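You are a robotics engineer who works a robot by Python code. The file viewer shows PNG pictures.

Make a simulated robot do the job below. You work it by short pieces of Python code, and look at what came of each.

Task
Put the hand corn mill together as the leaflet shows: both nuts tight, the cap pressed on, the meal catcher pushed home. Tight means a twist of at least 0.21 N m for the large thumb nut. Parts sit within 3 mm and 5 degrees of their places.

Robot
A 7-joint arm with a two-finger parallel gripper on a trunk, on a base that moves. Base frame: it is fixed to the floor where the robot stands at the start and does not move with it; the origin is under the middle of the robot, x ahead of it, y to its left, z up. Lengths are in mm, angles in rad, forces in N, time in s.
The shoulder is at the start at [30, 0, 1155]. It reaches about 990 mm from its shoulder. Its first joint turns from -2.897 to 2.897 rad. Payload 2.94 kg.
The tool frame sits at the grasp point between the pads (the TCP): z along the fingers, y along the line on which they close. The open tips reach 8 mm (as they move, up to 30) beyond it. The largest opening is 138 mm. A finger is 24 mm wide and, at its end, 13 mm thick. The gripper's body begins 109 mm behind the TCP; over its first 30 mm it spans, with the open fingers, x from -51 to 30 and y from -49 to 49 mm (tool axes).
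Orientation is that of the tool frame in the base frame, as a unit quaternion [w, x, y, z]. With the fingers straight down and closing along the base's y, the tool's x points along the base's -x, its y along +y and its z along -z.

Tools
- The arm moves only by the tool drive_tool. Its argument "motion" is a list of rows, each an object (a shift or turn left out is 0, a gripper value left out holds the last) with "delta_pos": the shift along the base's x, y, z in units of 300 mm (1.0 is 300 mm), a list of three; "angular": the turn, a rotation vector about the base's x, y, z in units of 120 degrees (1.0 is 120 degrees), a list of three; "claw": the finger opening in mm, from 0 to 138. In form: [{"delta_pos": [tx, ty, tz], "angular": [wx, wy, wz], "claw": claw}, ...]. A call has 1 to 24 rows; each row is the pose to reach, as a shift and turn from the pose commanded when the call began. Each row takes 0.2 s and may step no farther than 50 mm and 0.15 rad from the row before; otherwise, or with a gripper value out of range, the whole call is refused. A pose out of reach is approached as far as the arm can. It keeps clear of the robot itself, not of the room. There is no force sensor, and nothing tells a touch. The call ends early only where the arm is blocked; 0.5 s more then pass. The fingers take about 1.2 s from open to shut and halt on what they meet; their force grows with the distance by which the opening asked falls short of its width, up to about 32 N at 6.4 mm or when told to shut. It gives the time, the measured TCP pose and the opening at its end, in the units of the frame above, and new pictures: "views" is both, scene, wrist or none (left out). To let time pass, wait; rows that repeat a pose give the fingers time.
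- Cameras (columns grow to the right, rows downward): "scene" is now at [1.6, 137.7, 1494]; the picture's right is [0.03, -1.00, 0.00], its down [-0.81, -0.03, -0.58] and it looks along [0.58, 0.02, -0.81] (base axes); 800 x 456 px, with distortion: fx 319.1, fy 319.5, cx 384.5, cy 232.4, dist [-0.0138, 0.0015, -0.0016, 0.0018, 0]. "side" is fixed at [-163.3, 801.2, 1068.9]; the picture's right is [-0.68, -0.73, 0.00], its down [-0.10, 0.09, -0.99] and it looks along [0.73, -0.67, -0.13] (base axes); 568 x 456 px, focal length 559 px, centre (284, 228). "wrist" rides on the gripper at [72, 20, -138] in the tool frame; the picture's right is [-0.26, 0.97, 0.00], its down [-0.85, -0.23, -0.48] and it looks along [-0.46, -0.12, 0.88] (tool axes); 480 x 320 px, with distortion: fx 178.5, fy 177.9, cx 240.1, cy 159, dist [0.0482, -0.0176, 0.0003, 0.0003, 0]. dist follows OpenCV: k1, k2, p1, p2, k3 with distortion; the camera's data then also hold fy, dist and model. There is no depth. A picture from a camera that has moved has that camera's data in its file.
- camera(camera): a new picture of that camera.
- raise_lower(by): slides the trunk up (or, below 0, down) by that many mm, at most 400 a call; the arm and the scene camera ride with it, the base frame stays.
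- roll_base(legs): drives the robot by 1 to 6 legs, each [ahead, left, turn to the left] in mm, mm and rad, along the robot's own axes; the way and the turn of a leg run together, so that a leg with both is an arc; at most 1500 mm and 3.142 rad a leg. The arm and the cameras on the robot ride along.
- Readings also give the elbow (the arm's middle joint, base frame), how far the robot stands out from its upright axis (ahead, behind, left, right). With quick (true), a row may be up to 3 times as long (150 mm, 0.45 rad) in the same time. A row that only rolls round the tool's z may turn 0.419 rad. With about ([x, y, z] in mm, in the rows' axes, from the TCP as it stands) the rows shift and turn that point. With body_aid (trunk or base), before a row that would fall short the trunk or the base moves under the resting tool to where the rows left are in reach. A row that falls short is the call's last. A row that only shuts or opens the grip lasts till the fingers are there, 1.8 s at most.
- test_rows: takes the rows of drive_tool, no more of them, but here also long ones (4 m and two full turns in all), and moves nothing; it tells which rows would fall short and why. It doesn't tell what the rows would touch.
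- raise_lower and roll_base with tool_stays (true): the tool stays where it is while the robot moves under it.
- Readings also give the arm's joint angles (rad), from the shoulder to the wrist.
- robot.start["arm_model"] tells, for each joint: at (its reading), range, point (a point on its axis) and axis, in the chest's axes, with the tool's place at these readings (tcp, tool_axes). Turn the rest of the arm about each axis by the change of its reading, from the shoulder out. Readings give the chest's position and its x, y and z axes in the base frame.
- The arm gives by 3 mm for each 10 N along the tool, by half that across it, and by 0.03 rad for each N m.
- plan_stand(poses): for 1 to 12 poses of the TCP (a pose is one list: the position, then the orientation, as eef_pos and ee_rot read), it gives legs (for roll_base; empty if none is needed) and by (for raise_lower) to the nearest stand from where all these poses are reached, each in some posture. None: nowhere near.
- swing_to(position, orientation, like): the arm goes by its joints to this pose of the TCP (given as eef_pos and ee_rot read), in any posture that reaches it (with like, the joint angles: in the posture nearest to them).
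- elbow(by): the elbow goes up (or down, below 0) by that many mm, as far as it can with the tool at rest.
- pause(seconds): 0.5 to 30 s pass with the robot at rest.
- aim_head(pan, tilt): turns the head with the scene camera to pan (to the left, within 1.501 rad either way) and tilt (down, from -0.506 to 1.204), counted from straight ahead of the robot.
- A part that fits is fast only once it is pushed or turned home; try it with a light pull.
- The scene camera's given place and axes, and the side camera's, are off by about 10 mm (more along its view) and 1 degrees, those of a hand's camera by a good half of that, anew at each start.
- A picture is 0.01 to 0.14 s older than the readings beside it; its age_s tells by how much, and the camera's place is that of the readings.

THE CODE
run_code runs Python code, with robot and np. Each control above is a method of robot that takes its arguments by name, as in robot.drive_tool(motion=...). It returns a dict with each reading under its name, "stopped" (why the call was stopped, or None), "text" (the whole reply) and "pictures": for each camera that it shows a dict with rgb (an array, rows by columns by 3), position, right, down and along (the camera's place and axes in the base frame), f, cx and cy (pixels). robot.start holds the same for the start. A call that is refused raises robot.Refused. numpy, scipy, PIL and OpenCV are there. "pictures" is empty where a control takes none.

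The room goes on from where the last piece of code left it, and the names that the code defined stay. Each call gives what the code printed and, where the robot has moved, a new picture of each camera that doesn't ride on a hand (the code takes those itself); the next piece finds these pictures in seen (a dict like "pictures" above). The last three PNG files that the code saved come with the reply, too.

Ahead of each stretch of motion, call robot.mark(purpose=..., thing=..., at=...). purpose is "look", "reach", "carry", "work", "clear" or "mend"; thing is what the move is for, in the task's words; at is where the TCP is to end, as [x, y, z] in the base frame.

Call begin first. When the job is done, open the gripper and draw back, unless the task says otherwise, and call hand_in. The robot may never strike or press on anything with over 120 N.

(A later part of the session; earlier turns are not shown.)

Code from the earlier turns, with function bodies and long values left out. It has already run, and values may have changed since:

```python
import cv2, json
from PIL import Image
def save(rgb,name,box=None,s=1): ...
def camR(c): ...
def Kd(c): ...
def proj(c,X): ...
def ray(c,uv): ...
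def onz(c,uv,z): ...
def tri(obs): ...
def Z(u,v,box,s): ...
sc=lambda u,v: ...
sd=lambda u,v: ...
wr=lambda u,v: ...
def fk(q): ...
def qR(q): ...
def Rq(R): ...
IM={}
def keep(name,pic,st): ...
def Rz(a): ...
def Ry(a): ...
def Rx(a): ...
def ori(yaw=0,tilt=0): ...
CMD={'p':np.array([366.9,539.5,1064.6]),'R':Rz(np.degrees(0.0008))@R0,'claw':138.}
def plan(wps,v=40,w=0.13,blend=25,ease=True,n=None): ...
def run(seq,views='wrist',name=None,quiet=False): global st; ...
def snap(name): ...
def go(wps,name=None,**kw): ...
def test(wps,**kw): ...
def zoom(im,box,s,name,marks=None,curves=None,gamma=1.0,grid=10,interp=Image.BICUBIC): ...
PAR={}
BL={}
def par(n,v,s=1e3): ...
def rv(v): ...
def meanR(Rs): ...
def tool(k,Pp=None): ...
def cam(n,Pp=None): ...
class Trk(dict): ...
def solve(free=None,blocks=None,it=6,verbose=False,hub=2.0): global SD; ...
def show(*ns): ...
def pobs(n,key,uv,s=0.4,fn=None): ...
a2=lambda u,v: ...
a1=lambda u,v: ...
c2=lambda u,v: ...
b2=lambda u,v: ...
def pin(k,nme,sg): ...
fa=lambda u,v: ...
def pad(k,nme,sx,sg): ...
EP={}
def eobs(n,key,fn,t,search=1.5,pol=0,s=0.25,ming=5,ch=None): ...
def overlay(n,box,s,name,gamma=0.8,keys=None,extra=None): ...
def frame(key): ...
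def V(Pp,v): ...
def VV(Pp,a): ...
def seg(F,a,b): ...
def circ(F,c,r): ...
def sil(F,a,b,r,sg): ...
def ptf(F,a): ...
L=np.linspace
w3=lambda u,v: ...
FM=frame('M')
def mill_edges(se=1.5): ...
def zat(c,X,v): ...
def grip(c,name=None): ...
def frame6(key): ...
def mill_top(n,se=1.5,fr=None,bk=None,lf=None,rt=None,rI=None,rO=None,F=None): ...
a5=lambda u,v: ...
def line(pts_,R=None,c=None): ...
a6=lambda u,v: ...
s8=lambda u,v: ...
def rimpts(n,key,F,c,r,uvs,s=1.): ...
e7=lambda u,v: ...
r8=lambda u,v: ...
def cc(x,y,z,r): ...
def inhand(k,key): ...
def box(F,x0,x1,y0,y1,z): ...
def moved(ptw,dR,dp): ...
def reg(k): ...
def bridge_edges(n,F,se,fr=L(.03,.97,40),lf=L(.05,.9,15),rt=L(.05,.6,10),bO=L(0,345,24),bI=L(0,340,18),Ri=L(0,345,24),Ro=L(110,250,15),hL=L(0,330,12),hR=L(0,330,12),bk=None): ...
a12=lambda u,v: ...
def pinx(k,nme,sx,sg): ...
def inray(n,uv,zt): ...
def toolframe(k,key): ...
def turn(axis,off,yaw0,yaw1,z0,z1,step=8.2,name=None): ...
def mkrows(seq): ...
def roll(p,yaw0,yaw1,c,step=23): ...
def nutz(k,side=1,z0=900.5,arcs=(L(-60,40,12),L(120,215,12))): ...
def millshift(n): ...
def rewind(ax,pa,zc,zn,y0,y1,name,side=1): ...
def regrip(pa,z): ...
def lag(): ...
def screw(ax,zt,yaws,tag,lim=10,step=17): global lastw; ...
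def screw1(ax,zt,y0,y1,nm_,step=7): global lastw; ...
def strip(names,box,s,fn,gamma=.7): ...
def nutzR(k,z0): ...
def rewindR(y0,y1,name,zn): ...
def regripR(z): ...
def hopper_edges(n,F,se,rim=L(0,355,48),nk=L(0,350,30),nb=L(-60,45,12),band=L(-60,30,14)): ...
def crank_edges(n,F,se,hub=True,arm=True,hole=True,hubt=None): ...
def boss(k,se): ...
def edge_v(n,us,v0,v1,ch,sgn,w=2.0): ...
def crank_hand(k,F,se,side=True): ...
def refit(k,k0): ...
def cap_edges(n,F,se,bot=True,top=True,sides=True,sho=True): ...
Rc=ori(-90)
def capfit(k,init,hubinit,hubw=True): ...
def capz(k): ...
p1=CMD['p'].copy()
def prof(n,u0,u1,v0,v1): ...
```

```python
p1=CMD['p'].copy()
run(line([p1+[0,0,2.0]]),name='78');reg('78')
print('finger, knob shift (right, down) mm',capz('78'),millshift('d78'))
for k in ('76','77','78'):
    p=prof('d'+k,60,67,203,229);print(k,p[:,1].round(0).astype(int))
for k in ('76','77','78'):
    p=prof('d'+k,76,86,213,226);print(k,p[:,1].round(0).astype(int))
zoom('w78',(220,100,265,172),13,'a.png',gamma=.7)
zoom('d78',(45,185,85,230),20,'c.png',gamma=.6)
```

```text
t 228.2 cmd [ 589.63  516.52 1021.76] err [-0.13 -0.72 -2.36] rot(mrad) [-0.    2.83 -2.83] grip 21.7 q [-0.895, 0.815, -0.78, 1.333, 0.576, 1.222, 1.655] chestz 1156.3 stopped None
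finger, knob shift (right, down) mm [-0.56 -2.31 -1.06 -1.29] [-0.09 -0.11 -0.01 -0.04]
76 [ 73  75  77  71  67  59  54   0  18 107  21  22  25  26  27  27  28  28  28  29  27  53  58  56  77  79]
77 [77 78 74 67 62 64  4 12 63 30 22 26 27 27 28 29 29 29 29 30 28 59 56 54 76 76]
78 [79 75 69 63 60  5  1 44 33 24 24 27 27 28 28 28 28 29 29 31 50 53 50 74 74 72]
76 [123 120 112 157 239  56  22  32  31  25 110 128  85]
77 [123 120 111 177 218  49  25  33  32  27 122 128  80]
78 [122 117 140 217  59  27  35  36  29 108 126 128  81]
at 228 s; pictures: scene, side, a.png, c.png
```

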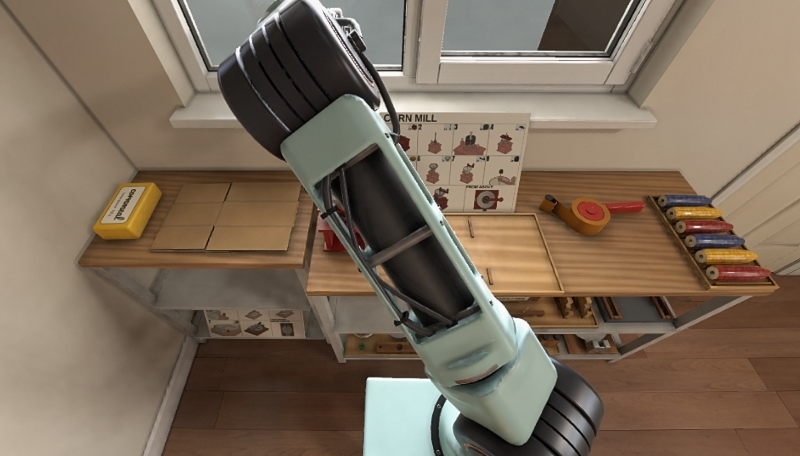

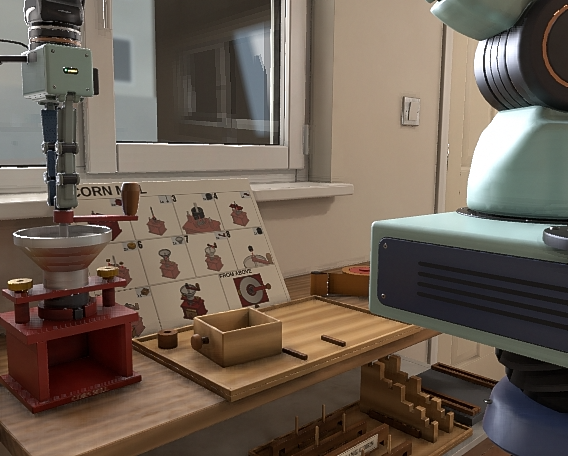

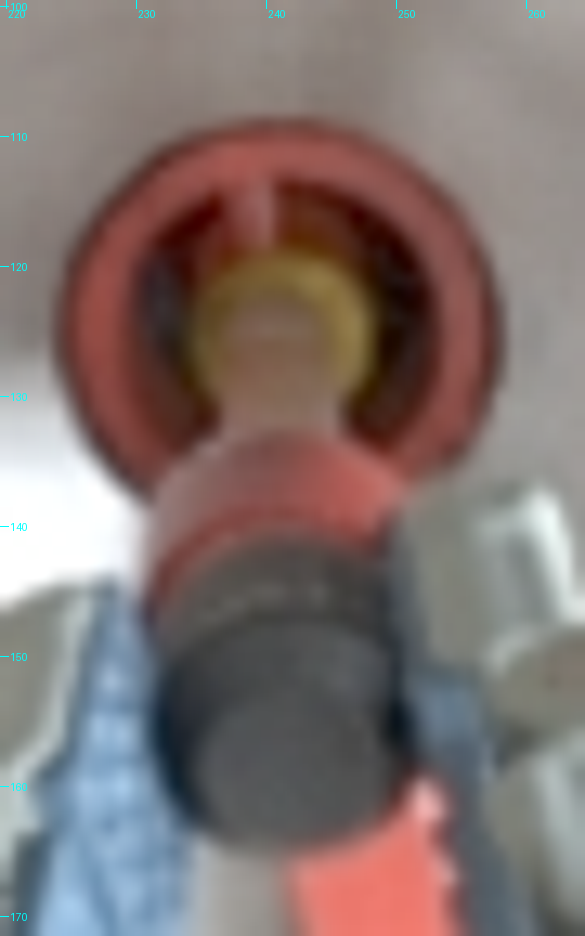

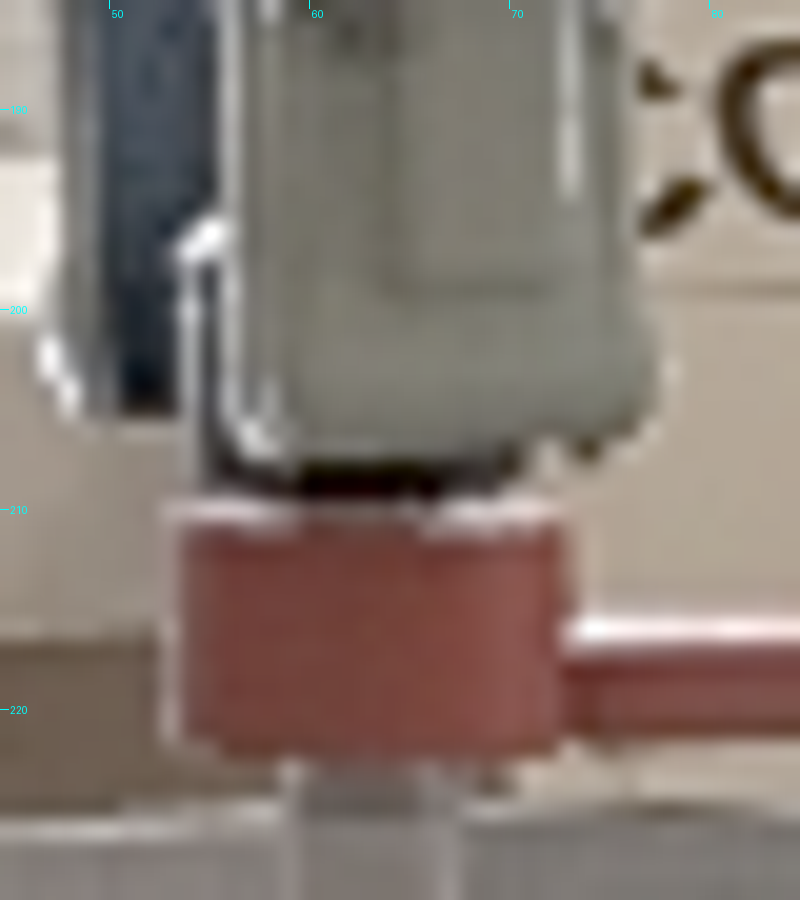

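```python
p1=CMD['p'].copy()
run(line([p1+[0,0,-5],p1+[0,0,-9],p1+[0,0,-12.5],p1+[0,0,-13]]),name='79')
print('finger, knob shift (right, down) mm',capz('79'))
robot.mark(purpose='clear',thing='cap',at=[589.6,516.5,1078.])
p2=p1+[0,0,-5.5]
run([(p2,Rc,0),(p2,Rc,40)],name='80');reg('80')
zoom('w80',(200,100,290,200),9,'a.png',gamma=.7)
zoom('d80',(40,175,145,230),10,'c.png',gamma=.7)
```

```text
t 229.1 cmd [ 589.63  516.52 1008.76] err [-0.03  0.18  9.14] rot(mrad) [ 2.83 -5.65 -4.24] grip 21.7 q [-0.894, 0.82, -0.777, 1.333, 0.579, 1.213, 1.655] chestz 1155.5 stopped None
finger, knob shift (right, down) mm [-0.56 -0.74 -1.16 -0.42]
t 229.9 cmd [ 589.63  516.52 1016.26] err [-0.83  0.58 -1.66] rot(mrad) [ 1.41  1.41 -5.66] grip 40.5 q [-0.895, 0.817, -0.775, 1.339, 0.578, 1.216, 1.656] chestz 1155.9 stopped None
at 230 s; pictures: scene, side, a.png, c.png
```

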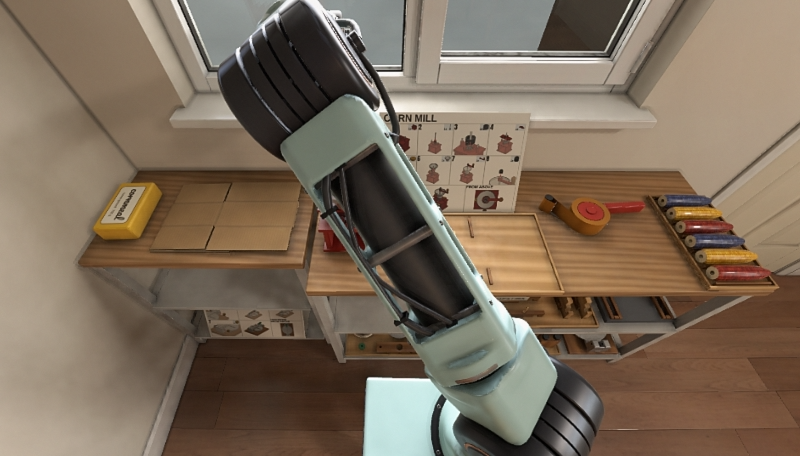

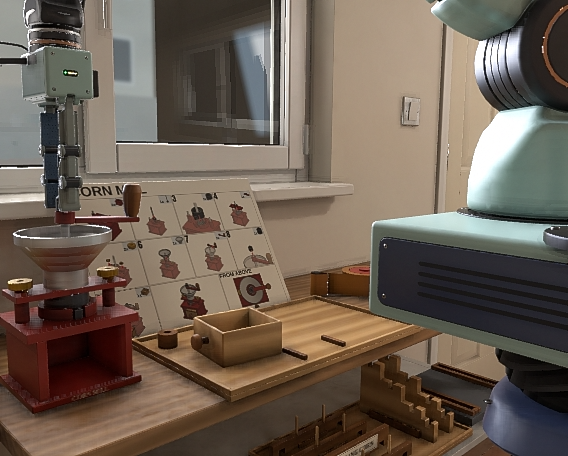

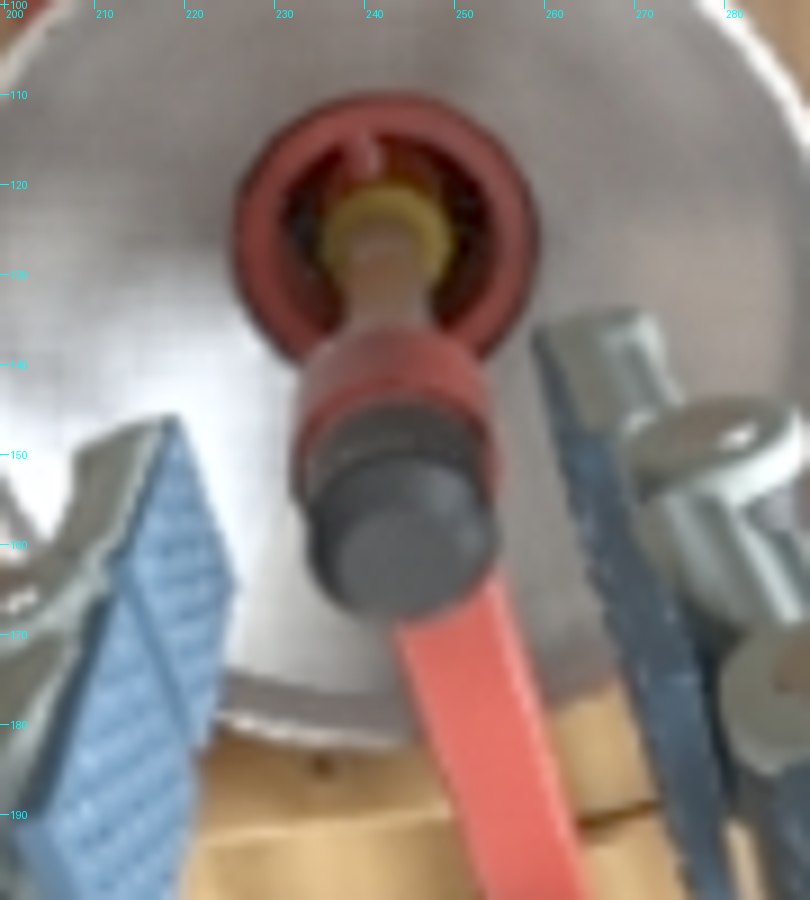

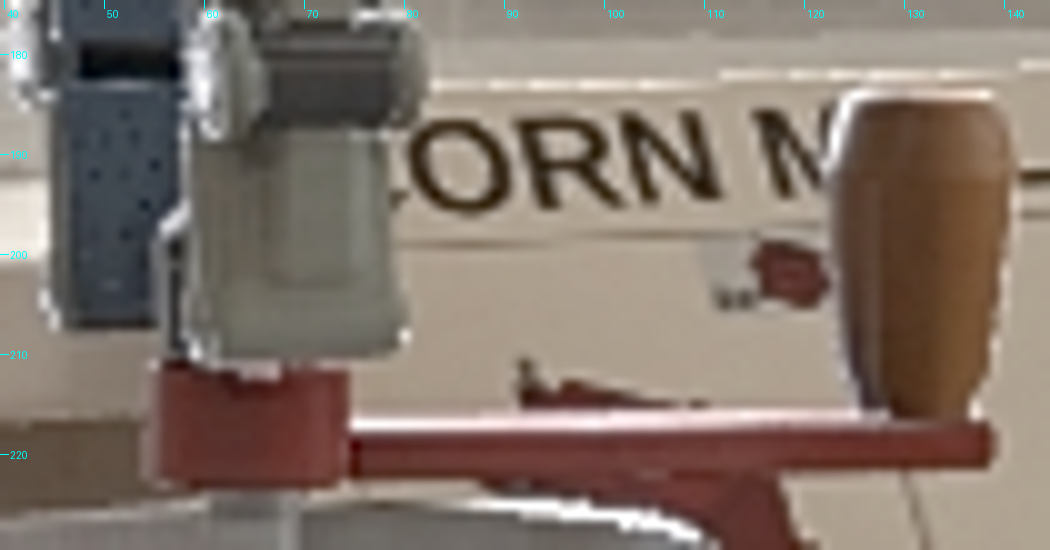

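```python
print('  ',np.arange(203,229))
for k in ('74','75','76','77','78','79','80'):
    p=prof('d'+k,60,67,203,229);print(k,p[:,1].round(0).astype(int))
for k in ('74','75','76','77','78','79','80'):
    p=prof('d'+k,76,86,213,226);print(k,p[:,1].round(0).astype(int))
for k in ('74','75','76','77','78','79'):
    p=prof('w'+k,238,245,128,172);print(k,p[:,0].round(0).astype(int))
W=Image.new('RGB',(400*3,450*2))
for i,k in enumerate(('75','76','77','78','79','80')):
    W.paste(zoom('d'+k,(45,185,85,230),10,None,gamma=.55),(400*(i%3),450*(i//3)))
W.save('a.png')
W=Image.new('RGB',(400*3,450*2))
for i,k in enumerate(('75','76','77','78','79','80')):
    W.paste(zoom('w'+k,(222,127,262,172),10,None,gamma=.55),(400*(i%3),450*(i//3)))
W.save('b.png')
```

```text
[203 204 205 206 207 208 209 210 211 212 213 214 215 216 217 218 219 220 221 222 223 224 225 226 227 228]
74 [ 64  65   9  11  90  72  58  65 172  55  20  26  26  27  27  27  28  29  30  30  25  59  68  59  79  83]
75 [ 72  75  76  70  66  59  49   1  26 107  22  22  25  25  27  28  28  29  29  29  27  54  55  53  72  74]
76 [ 73  75  77  71  67  59  54   0  18 107  21  22  25  26  27  27  28  28  28  29  27  53  58  56  77  79]
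77 [77 78 74 67 62 64  4 12 63 30 22 26 27 27 28 29 29 29 29 30 28 59 56 54 76 76]
78 [79 75 69 63 60  5  1 44 33 24 24 27 27 28 28 28 28 29 29 31 50 53 50 74 74 72]
79 [76 77 74 68 62 67  7  1 30 28 24 26 27 27 28 29 29 30 30 30 28 56 53 51 72 74]
80 [ 69  71  73  75  72  74  75  72 101  50  15  16  22  23  23  25  24  24  27  28  22  66  70  60  80  86]
74 [123 121 113 147 242  60  21  31  31  25 103 127  87]
75 [123 120 113 157 239  55  21  30  30  25 110 127  85]
76 [123 120 112 157 239  56  22  32  31  25 110 128  85]
77 [123 120 111 177 218  49  25  33  32  27 122 128  80]
78 [122 117 140 217  59  27  35  36  29 108 126 128  81]
79 [123 119 111 168 223  50  25  33  33  27 120 127  85]
80 [122 120 113 141 242  55  20  29  30  25 114 129  75]
74 [ 93  95  98 100  95  94  99 104 108 111 105 102  94  73  54  47  47  53  47  36  42  44  42  42  40  40  43  45  45  46  47  48  49  50  51  53  64  91 122 134 133 126 114 102]
75 [ 83  86  89  91  93  96  87  86  90  93  95  99  93  70  49  43  42  45  41  33  38  39  39  39  38  37  40  41  41  42  43  45  45  47  47  48  59  88 122 138 140 135 129 124]
76 [ 96  98 102 104 106 110  99  97 102 104 107 114 114  84  58  50  49  56  50  38  44  45  45  44  43  43  45  47  47  48  49  51  51  53  53  56  67  97 137 156 159 153 147 141]
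77 [ 86  90  90  93  97  91  86  90  95  98 101  97  89  68  50  44  44  50  45  35  40  40  40  40  39  40  41  43  43  44  45  47  47  48  49  51  61  90 125 141 141 137 130 125]
78 [ 94  97  99 103 106 101  95 100 106 110 113 104  96  76  57  50  50  57  51  40  45  46  45  45  44  44  46  49  49  51  51  52  53  54  55  58  69  98 136 155 156 151 145 138]
79 [ 90  93  94  97 100  96  90  94  99 101 104 103  94  72  52  47  46  54  48  37  41  42  42  41  40  40  42  44  45  46  47  49  49  50  51  54  64  92 129 146 147 143 135 129]
at 230 s; pictures: a.png, b.png
```

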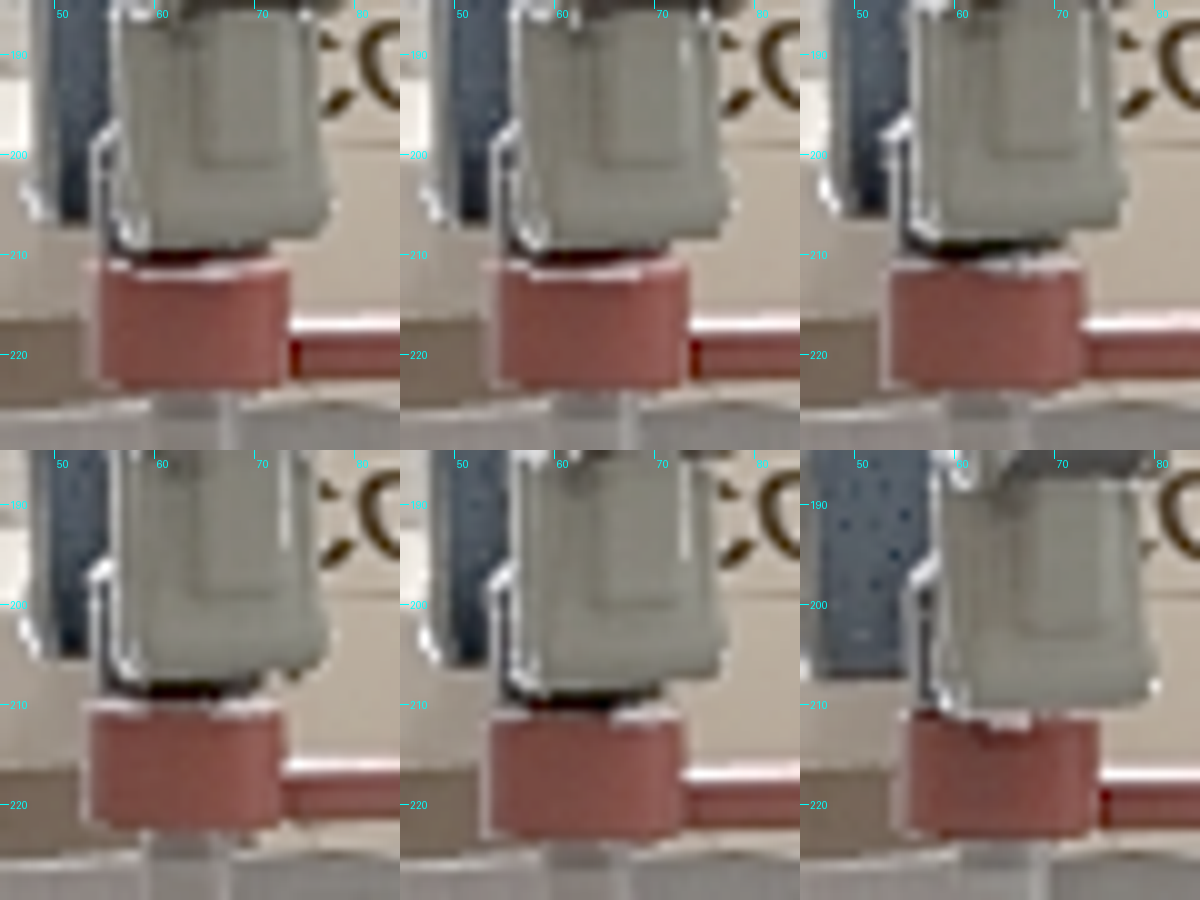

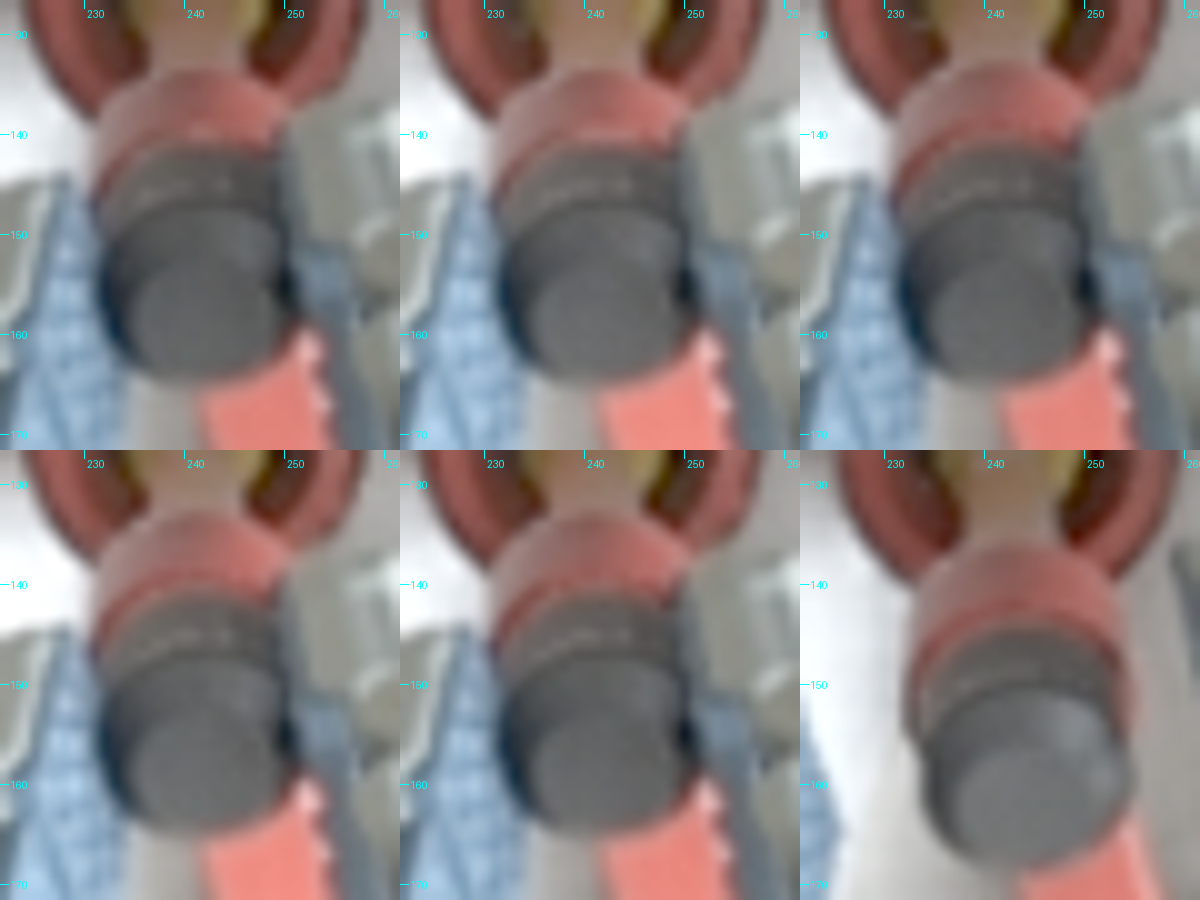

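```python
par('DR',[519,276,801,-97],[5,5,3,3]);FD=frame('DR')
par('dL',[52],3);par('dW',[47.5],3);par('dH',[-54],3);par('dt',[4],1.5)
inW=lambda s:(lambda Pp:s*(Pp['dW'][0]-Pp['dt'][0]));inL=lambda s:(lambda Pp:s*(Pp['dL'][0]-Pp['dt'][0]))
def drbox(F):
    o=[]
    sq=lambda a,b,z:np.array([[a,b,z],[a,-b,z],[-a,-b,z],[-a,b,z],[a,b,z]])
    l,w,h,t=[PAR[k][0] for k in('dL','dW','dH','dt')]
    for S in(sq(l,w,0),sq(l-t,w-t,0),sq(l,w,h)):
        for i in range(4): o.append(F(PAR,np.linspace(S[i],S[i+1],8)))
    return o
for k,bx,s,f in (('w63',(135,170,275,280),7,'a.png'),('w70',(55,110,215,250),6,'b.png'),('d80',(180,295,295,375),9,'c.png')):
    overlay(k,bx,s,f,extra=drbox(FD),keys='zz',gamma=.9)
```

```text
at 230 s; pictures: a.png, b.png, c.png
```

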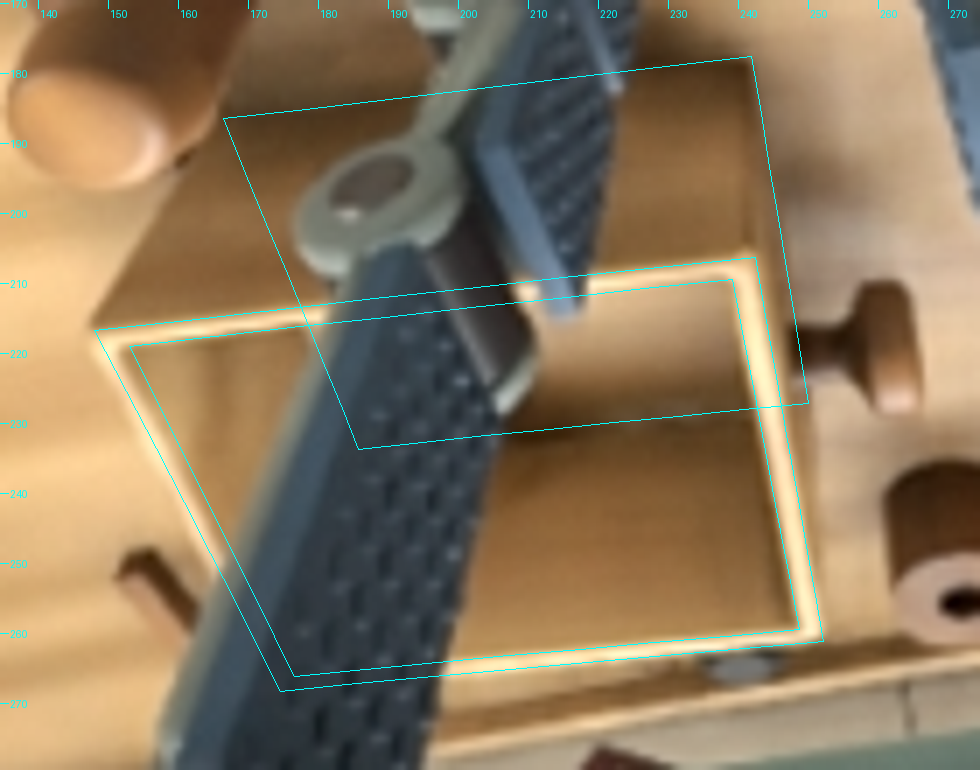

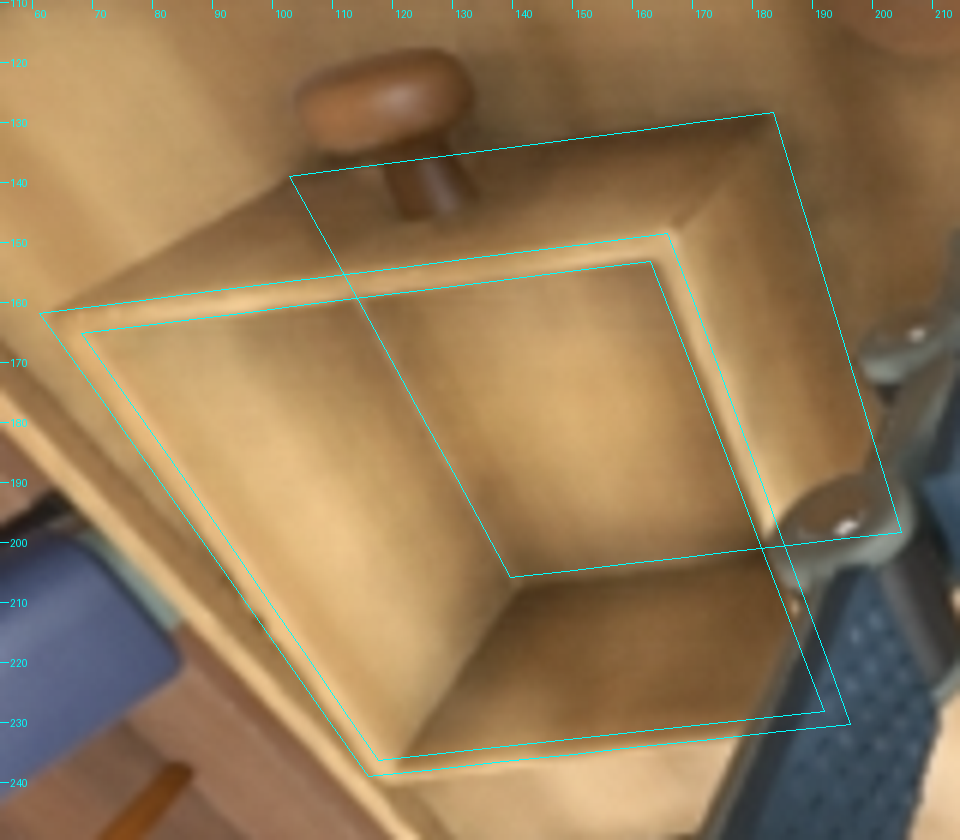

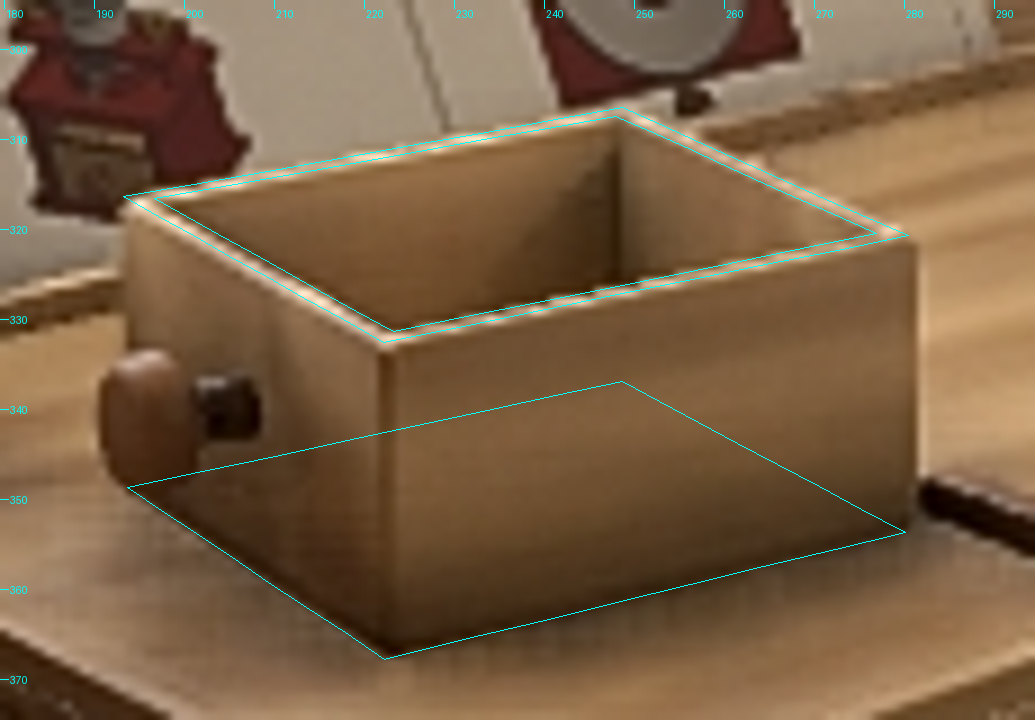

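```python
lum=[1,1,1.]
def dr_edges(n,F,se,which):
    E={'Lo':seg(F,('-dL','dW',0),('dL','dW',0)),'Ro':seg(F,('-dL','-dW',0),('dL','-dW',0)),'Fo':seg(F,('-dL','-dW',0),('-dL','dW',0)),'Bo':seg(F,('dL','-dW',0),('dL','dW',0)),
       'Li':seg(F,('-dL',inW(1),0),('dL',inW(1),0)),'Ri':seg(F,('-dL',inW(-1),0),('dL',inW(-1),0)),'Fi':seg(F,(inL(-1),'-dW',0),(inL(-1),'dW',0)),'Bi':seg(F,(inL(1),'-dW',0),(inL(1),'dW',0)),
       'Lb':seg(F,('-dL','dW','dH'),('dL','dW','dH')),'Rb':seg(F,('-dL','-dW','dH'),('dL','-dW','dH')),'Fb':seg(F,('-dL','-dW','dH'),('-dL','dW','dH')),'Bb':seg(F,('dL','-dW','dH'),('dL','dW','dH')),
       'FL':seg(F,('-dL','dW',0),('-dL','dW','dH')),'FR':seg(F,('-dL','-dW',0),('-dL','-dW','dH')),'BL':seg(F,('dL','dW',0),('dL','dW','dH')),'BR':seg(F,('dL','-dW',0),('dL','-dW','dH'))}
    for w in which:
        k,a,b=(w,.1,.9) if isinstance(w,str) else w
        eobs(n,'dr'+k,E[k],L(a,b,12),search=se,s=.35,ming=3)
DP=['DR','dL','dW','dH','dt']
for se in (1.6,1.2,1.0):
    dr_edges('w63',FD,se,['Fo','Fi',('Lo',.08,.6),('Li',.08,.6),('Ro',.72,.95),('Ri',.72,.92),('Bo',.08,.45),('Bi',.08,.45),('BR',.05,.55)])
    dr_edges('w70',FD,se,['Fo','Fi',('Lo',.08,.5),('Li',.08,.5),'Ro','Ri',('Bo',.08,.65),('Bi',.08,.65),'FR',('Lb',.05,.45)])
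    dr_edges('d80',FD,se,['BR','FR',('FL',.05,.4),'Rb',('Fb',.1,.7),'Lo','Ro'])
    for n in ('w65','w69','w17'): dr_edges(n,FD,se,['Fo','Fi','Lo','Li','Ro','Ri','Bo','Bi'])
    solve(it=4,free=DP,blocks=[k for k in BL if isinstance(k,tuple) and str(k[1]).startswith('dr') and k[1] not in('drFL','drBL','drFR','drBR','drknob') or (isinstance(k,tuple) and k in EP and str(k[1]).startswith('dr'))])
show(*DP)
overlay('w70',(55,110,215,250),6,'b.png',keys='dr',gamma=.9)
zoom('w63',(315,150,480,280),7,'a.png',gamma=.6)
zoom('d80',(0,305,150,420),7,'c.png',gamma=.55)
```

```text
DR [519.68 274.61 800.26 -96.55] +- [0.05 0.06 0.07 0.08]
dL [53.31] +- [0.06]
dW [47.86] +- [0.06]
dH [-53.73] +- [0.21]
dt [4.09] +- [0.07]
at 230 s; pictures: b.png, a.png, c.png
```

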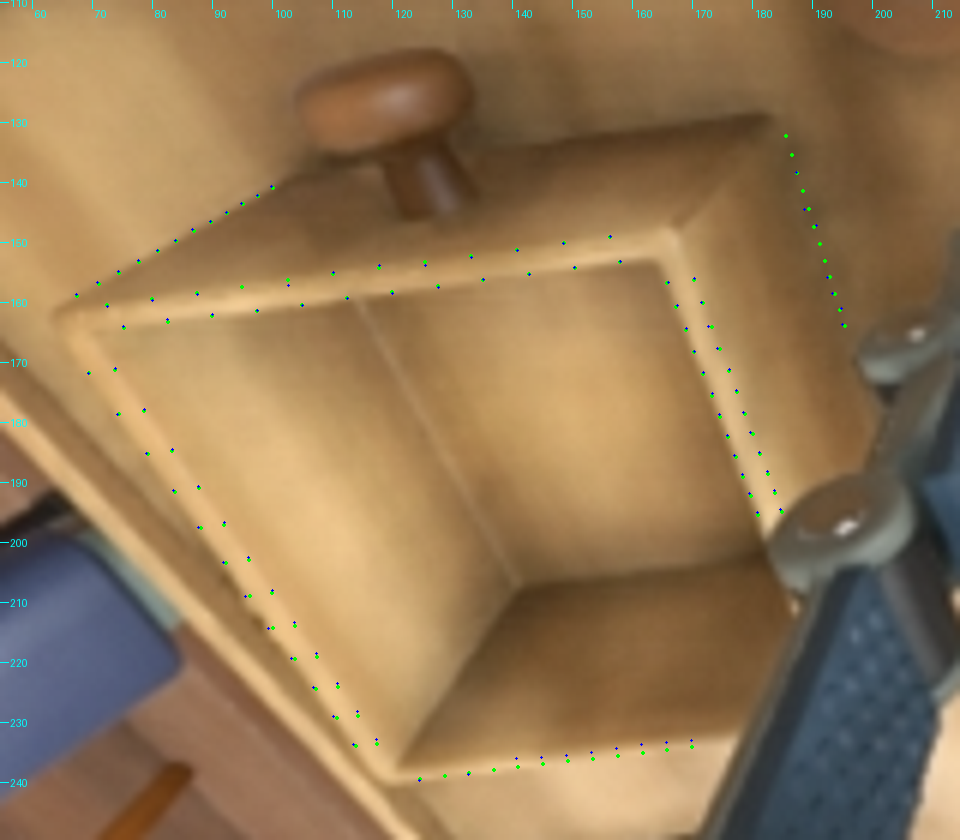

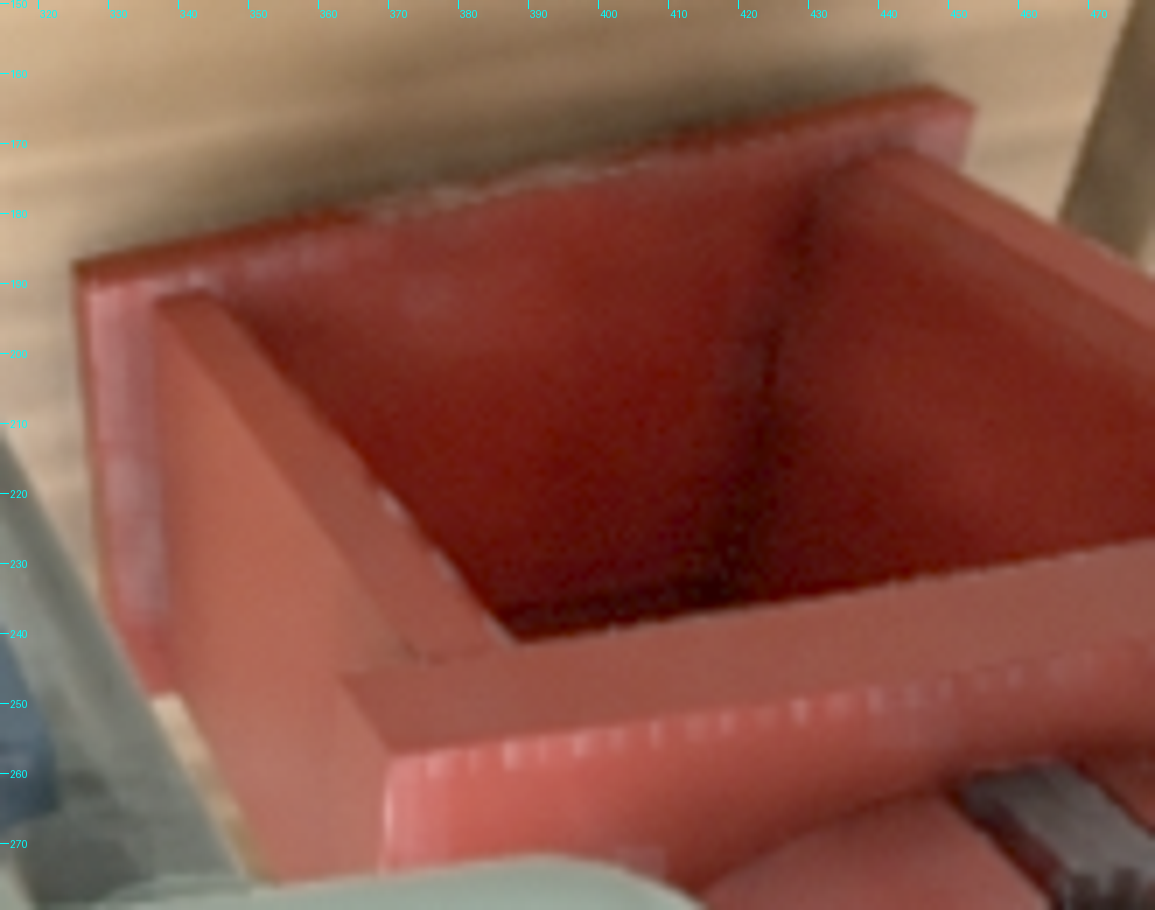

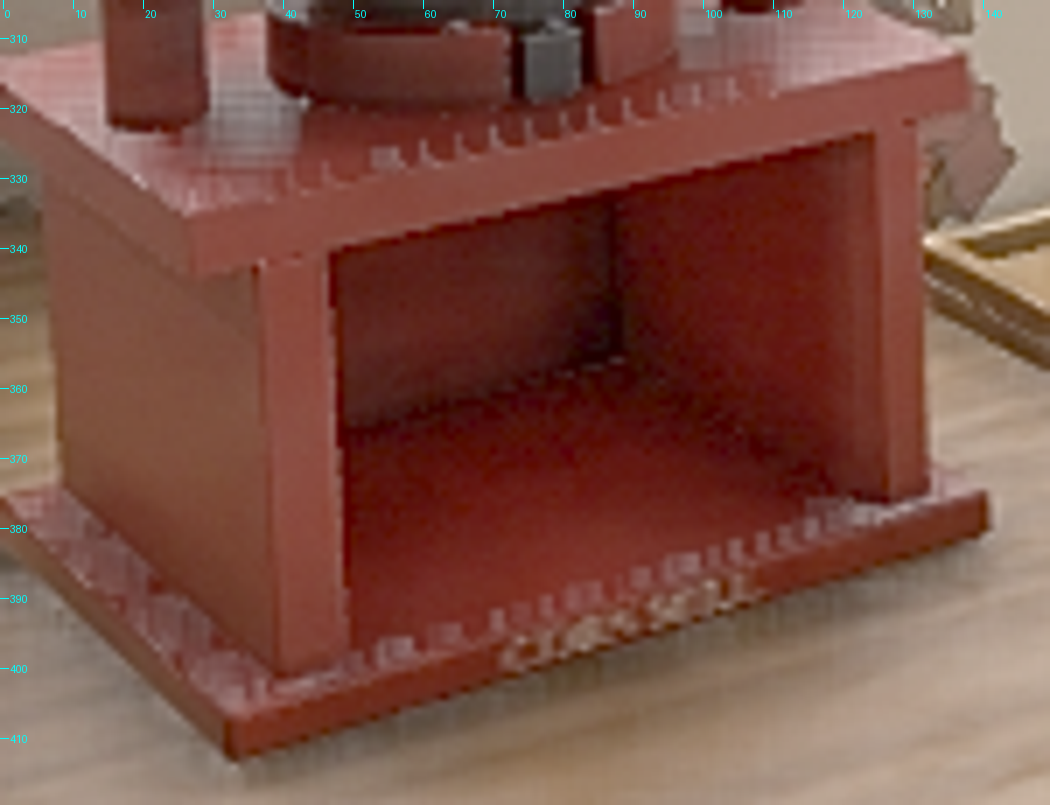

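```python
show('mT','mbz','mbF','mbY','mF','mB','mY','wY','wO','wF')
par('cF',[-57],3);par('cO',[62],3);par('cL',[52.5],3);par('cI',[49],3);par('cD',[-47],6);par('cBk',[50],6)
zf=PAR['mbz'][0];print(zf)
c=cam('d80');m=PAR['M'];a=np.radians(m[3]);Rm=Rz(m[3])
toM=lambda X:(np.array(X)-m[:3])@Rm
zF=m[2]+zf if zf<0 else zf
for nm,uv in (('Lout',(38.8,401)),('Lin',(49.2,398.6)),('Rin',(126.6,376.2)),('Rout',(132.5,374.7)),('Rlead',(120,374.5)),('back',(88.7,355.8)),('back2',(50,365.7))): print('d',nm,toM(onz(c,uv,zF)))
c=cam('w63')
for nm,uv in (('Rout',(336.7,192.6)),('Rin',(344.5,191.3)),('Lin',(438,171.7)),('Lout',(444.5,170.4)),('Llead',(431.5,177)),('back',(418,231.5))): print('w',nm,toM(onz(c,uv,zF)))
```

```text
mT [-10.] +- None
mbz [-91.19] +- None
mbF [-65.] +- None
mbY [74.52] +- None
mF [-59.97] +- None
mB [59.84] +- None
mY [74.96] +- None
wY [50.] +- None
wO [61.] +- None
wF [-59.] +- None
-91.18548331709893
d Lout [-52.33  61.97 -91.19]
d Lin [-54.13  49.69 -91.19]
d Rin [-54.58 -57.44 -91.19]
d Rout [-55.29 -66.15 -91.19]
d Rlead [-42.97 -53.36 -91.19]
d back [ 55.04 -51.35 -91.19]
d back2 [ 54.46   7.69 -91.19]
w Rout [-57.   -61.93 -91.19]
w Rin [-56.54 -51.9  -91.19]
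w Lin [-57.91  58.61 -91.19]
w Lout [-57.84  65.86 -91.19]
w Llead [-51.35  52.52 -91.19]
w back [ 52.96  52.38 -91.19]
at 230 s; pictures: none, as the robot has not moved
```

```python
par('cF',[-57],3);par('cO',[64],3);par('cL',[56],3);par('cI',[51],3);par('cD',[-47],6);par('cBk',[53],6)
vert=lambda x,y:seg(FM,(x,y,-88),(x,y,-25))
lines=[vert('cF','cO'),vert('cF','cL'),vert('cD','cI'),vert('cF','-cO'),vert('cF','-cL'),vert('cD','-cI'),vert('cBk','cI'),vert('cBk','-cI')]
def hprof(n,v,u0,u1):
    img=np.asarray(IM[n]['rgb']).astype(float);return img[v-2:v+3,u0:u1].mean(0)
ds=[k for k in IM if k[0]=='d' and k[1:].isdigit() and 58<=int(k[1:])<=80]
avg=np.mean([np.asarray(IM[k]['rgb']).astype(float) for k in ds],0);IM['dav']=dict(IM['d80']);IM['dav']['rgb']=avg;IM['dav'].pop('lin',None)
a=avg[318:412,25:140,0];a=np.clip((a-25)/(115-25),0,1)
Image.fromarray((a*255).astype(np.uint8)).resize((115*9,94*9),Image.BICUBIC).save('a.png')
overlay('dav',(25,318,140,412),9,'b.png',keys='zz',gamma=.6,extra=[f(PAR,L(0,1,5),None) for f in lines])
overlay('w63',(325,155,480,255),7,'c.png',keys='zz',gamma=.6,extra=[f(PAR,L(0,1,5),None) for f in lines])
```

```text
at 230 s; pictures: a.png, b.png, c.png
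```

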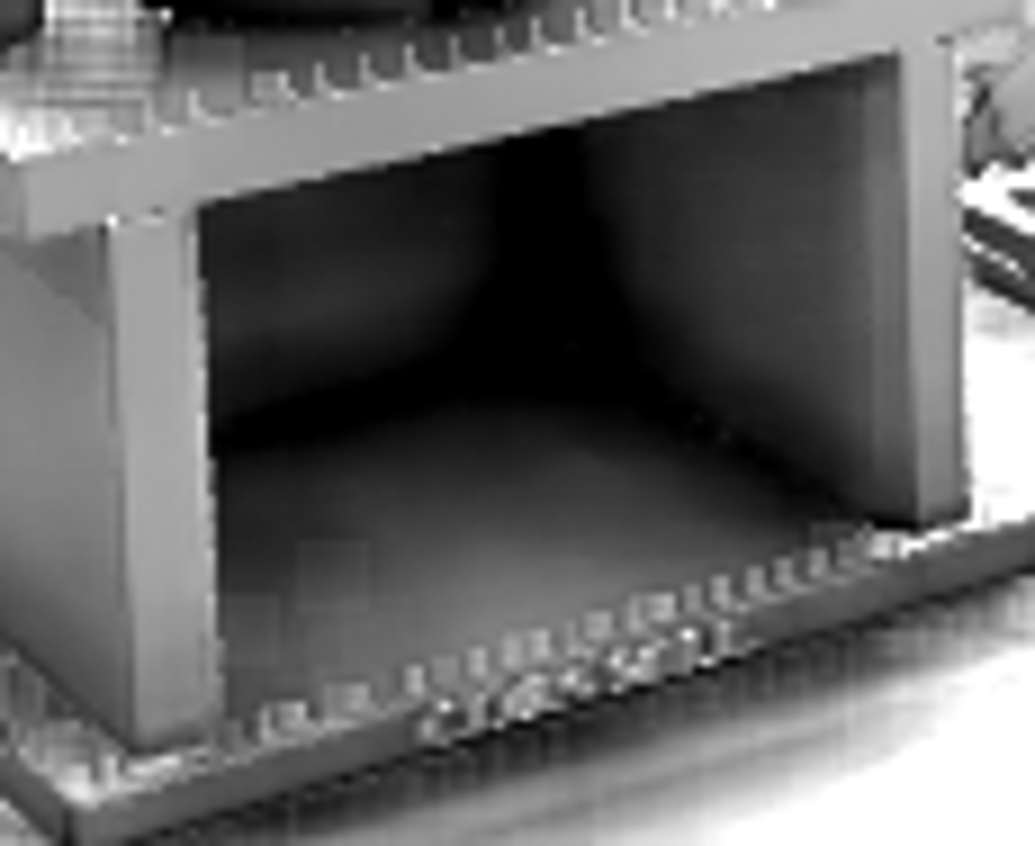

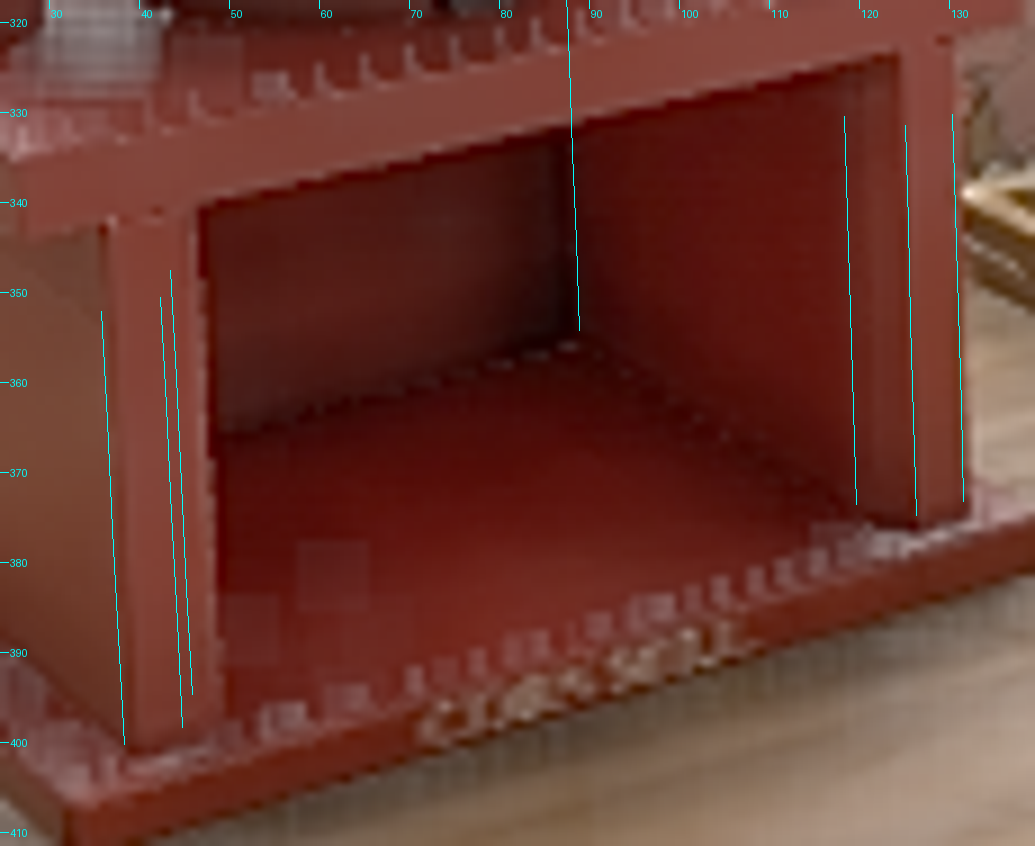

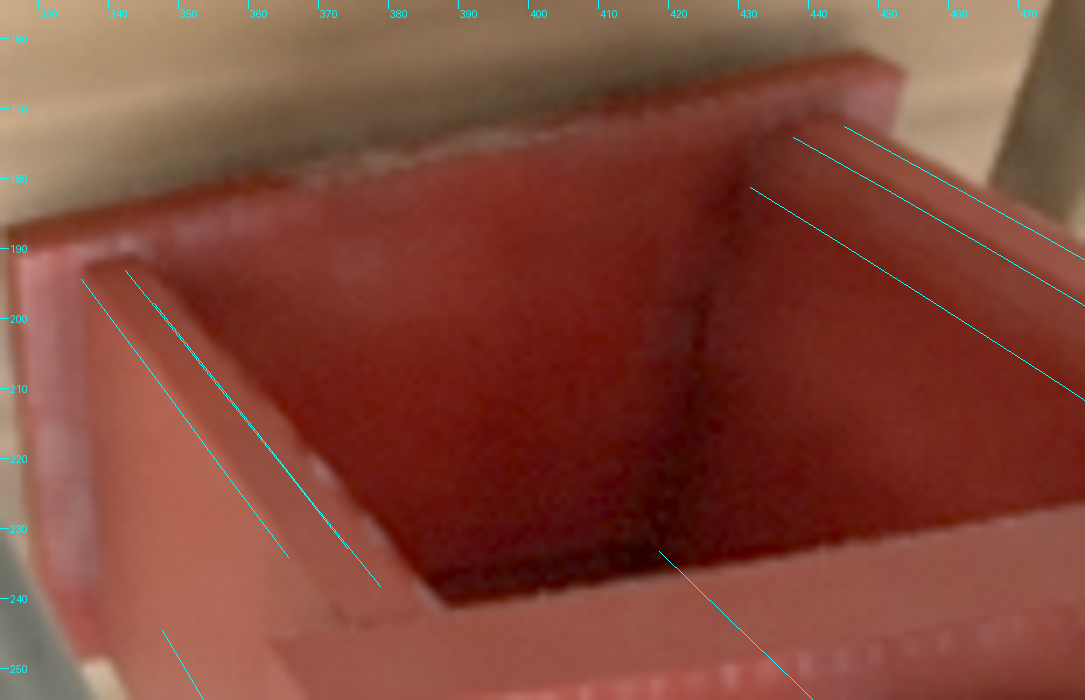

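```python
par('cF',[-58],3);par('cO',[63],3);par('cL',[55],3);par('cI',[50],3);par('cD',[-53],6);par('cBk',[53],6)
CVP=['cF','cO','cL','cI','cD','cBk']
T=L(0.05,.95,10)
for se in (2,1.3,1.0):
    for key,f in (('Lout',vert('cF','cO')),('Lsil',vert('cD','cI')),('Rface',vert('cF','-cL')),('Rlead',vert('cD','-cI')),('Rout',vert('cF','-cO'))):
        eobs('dav','cv'+key,f,T,search=se,s=.25,ming=.6)
    eobs('dav','cvback',seg(FM,('cBk',-45,'mbz'),('cBk',0,'mbz')),T,search=se,s=.4,ming=.6)
    pobs('dav','cvcorner',(88.5,355.8),.8,ptf(FM,('cBk','-cI','mbz')))
    for n in ('w63','w64'):
        for key,f,tt in (('Rout',vert('cF','-cO'),T),('Rsil',vert('cD','-cI'),T),('Lface',vert('cF','cL'),L(.05,.5,8)),('Llead',vert('cD','cI'),L(.05,.5,8)),('Lout',vert('cF','cO'),L(.05,.5,8))):
            eobs(n,'cv'+key,f,tt,search=se,s=.4,ming=1.)
    solve(it=4,free=CVP,blocks=[k for k in BL if isinstance(k,tuple) and str(k[1]).startswith('cv')],verbose=1.5)
show(*CVP)
overlay('dav',(25,318,140,412),9,'b.png',keys='cv',gamma=.6)
overlay('w63',(325,155,480,255),7,'c.png',keys='cv',gamma=.6)
# knob
obs=[(cam('d80'),(195.5,341.2)),(cam('w63'),(261.5,219)),(cam('w70'),(118.7,126))]
X,r=tri(obs);print(X,r);print((X-PAR['DR'][:3])@Rz(PAR['DR'][3]))
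for n,uv,z in(('w63',(265.8,219),X[2]),('w63',(256.6,219),X[2]),('w63',(261,209.8),X[2]),('w63',(263,228.5),X[2])): print((onz(cam(n),uv,z)-PAR['DR'][:3])@Rz(PAR['DR'][3]))
```

```text
('dav', 'cvRlead') 10 rms 3.62 mean 2.70
('dav', 'cvback') 9 rms 2.12 mean 0.61
('w64', 'cvLlead') 7 rms 2.42 mean 0.29
('dav', 'cvRlead') 8 rms 3.85 mean 2.32
('dav', 'cvcorner') 2 rms 1.53 [0.97 1.94]
('w64', 'cvRout') 9 rms 1.52 mean 1.45
('dav', 'cvRlead') 4 rms 2.40 [-2.6  -2.69 -2.03 -2.23]
('w64', 'cvRout') 8 rms 1.50 mean 1.46
cF [-59.78] +- [0.15]
cO [63.6] +- [0.09]
cL [54.59] +- [0.17]
cI [48.97] +- [0.09]
cD [-52.36] +- [0.15]
cBk [48.37] +- [0.7]
[527.46 346.69 777.38] [[ 0.47  0.15]
 [ 0.29  0.19]
 [ 0.03 -0.07]]
[-72.5   -0.49 -22.88]
[-77.66  -0.11 -22.88]
[-65.89  -1.79 -22.88]
[-73.03 -16.84 -22.88]
[-72.5   16.85 -22.88]
at 230 s; pictures: b.png, c.png
```

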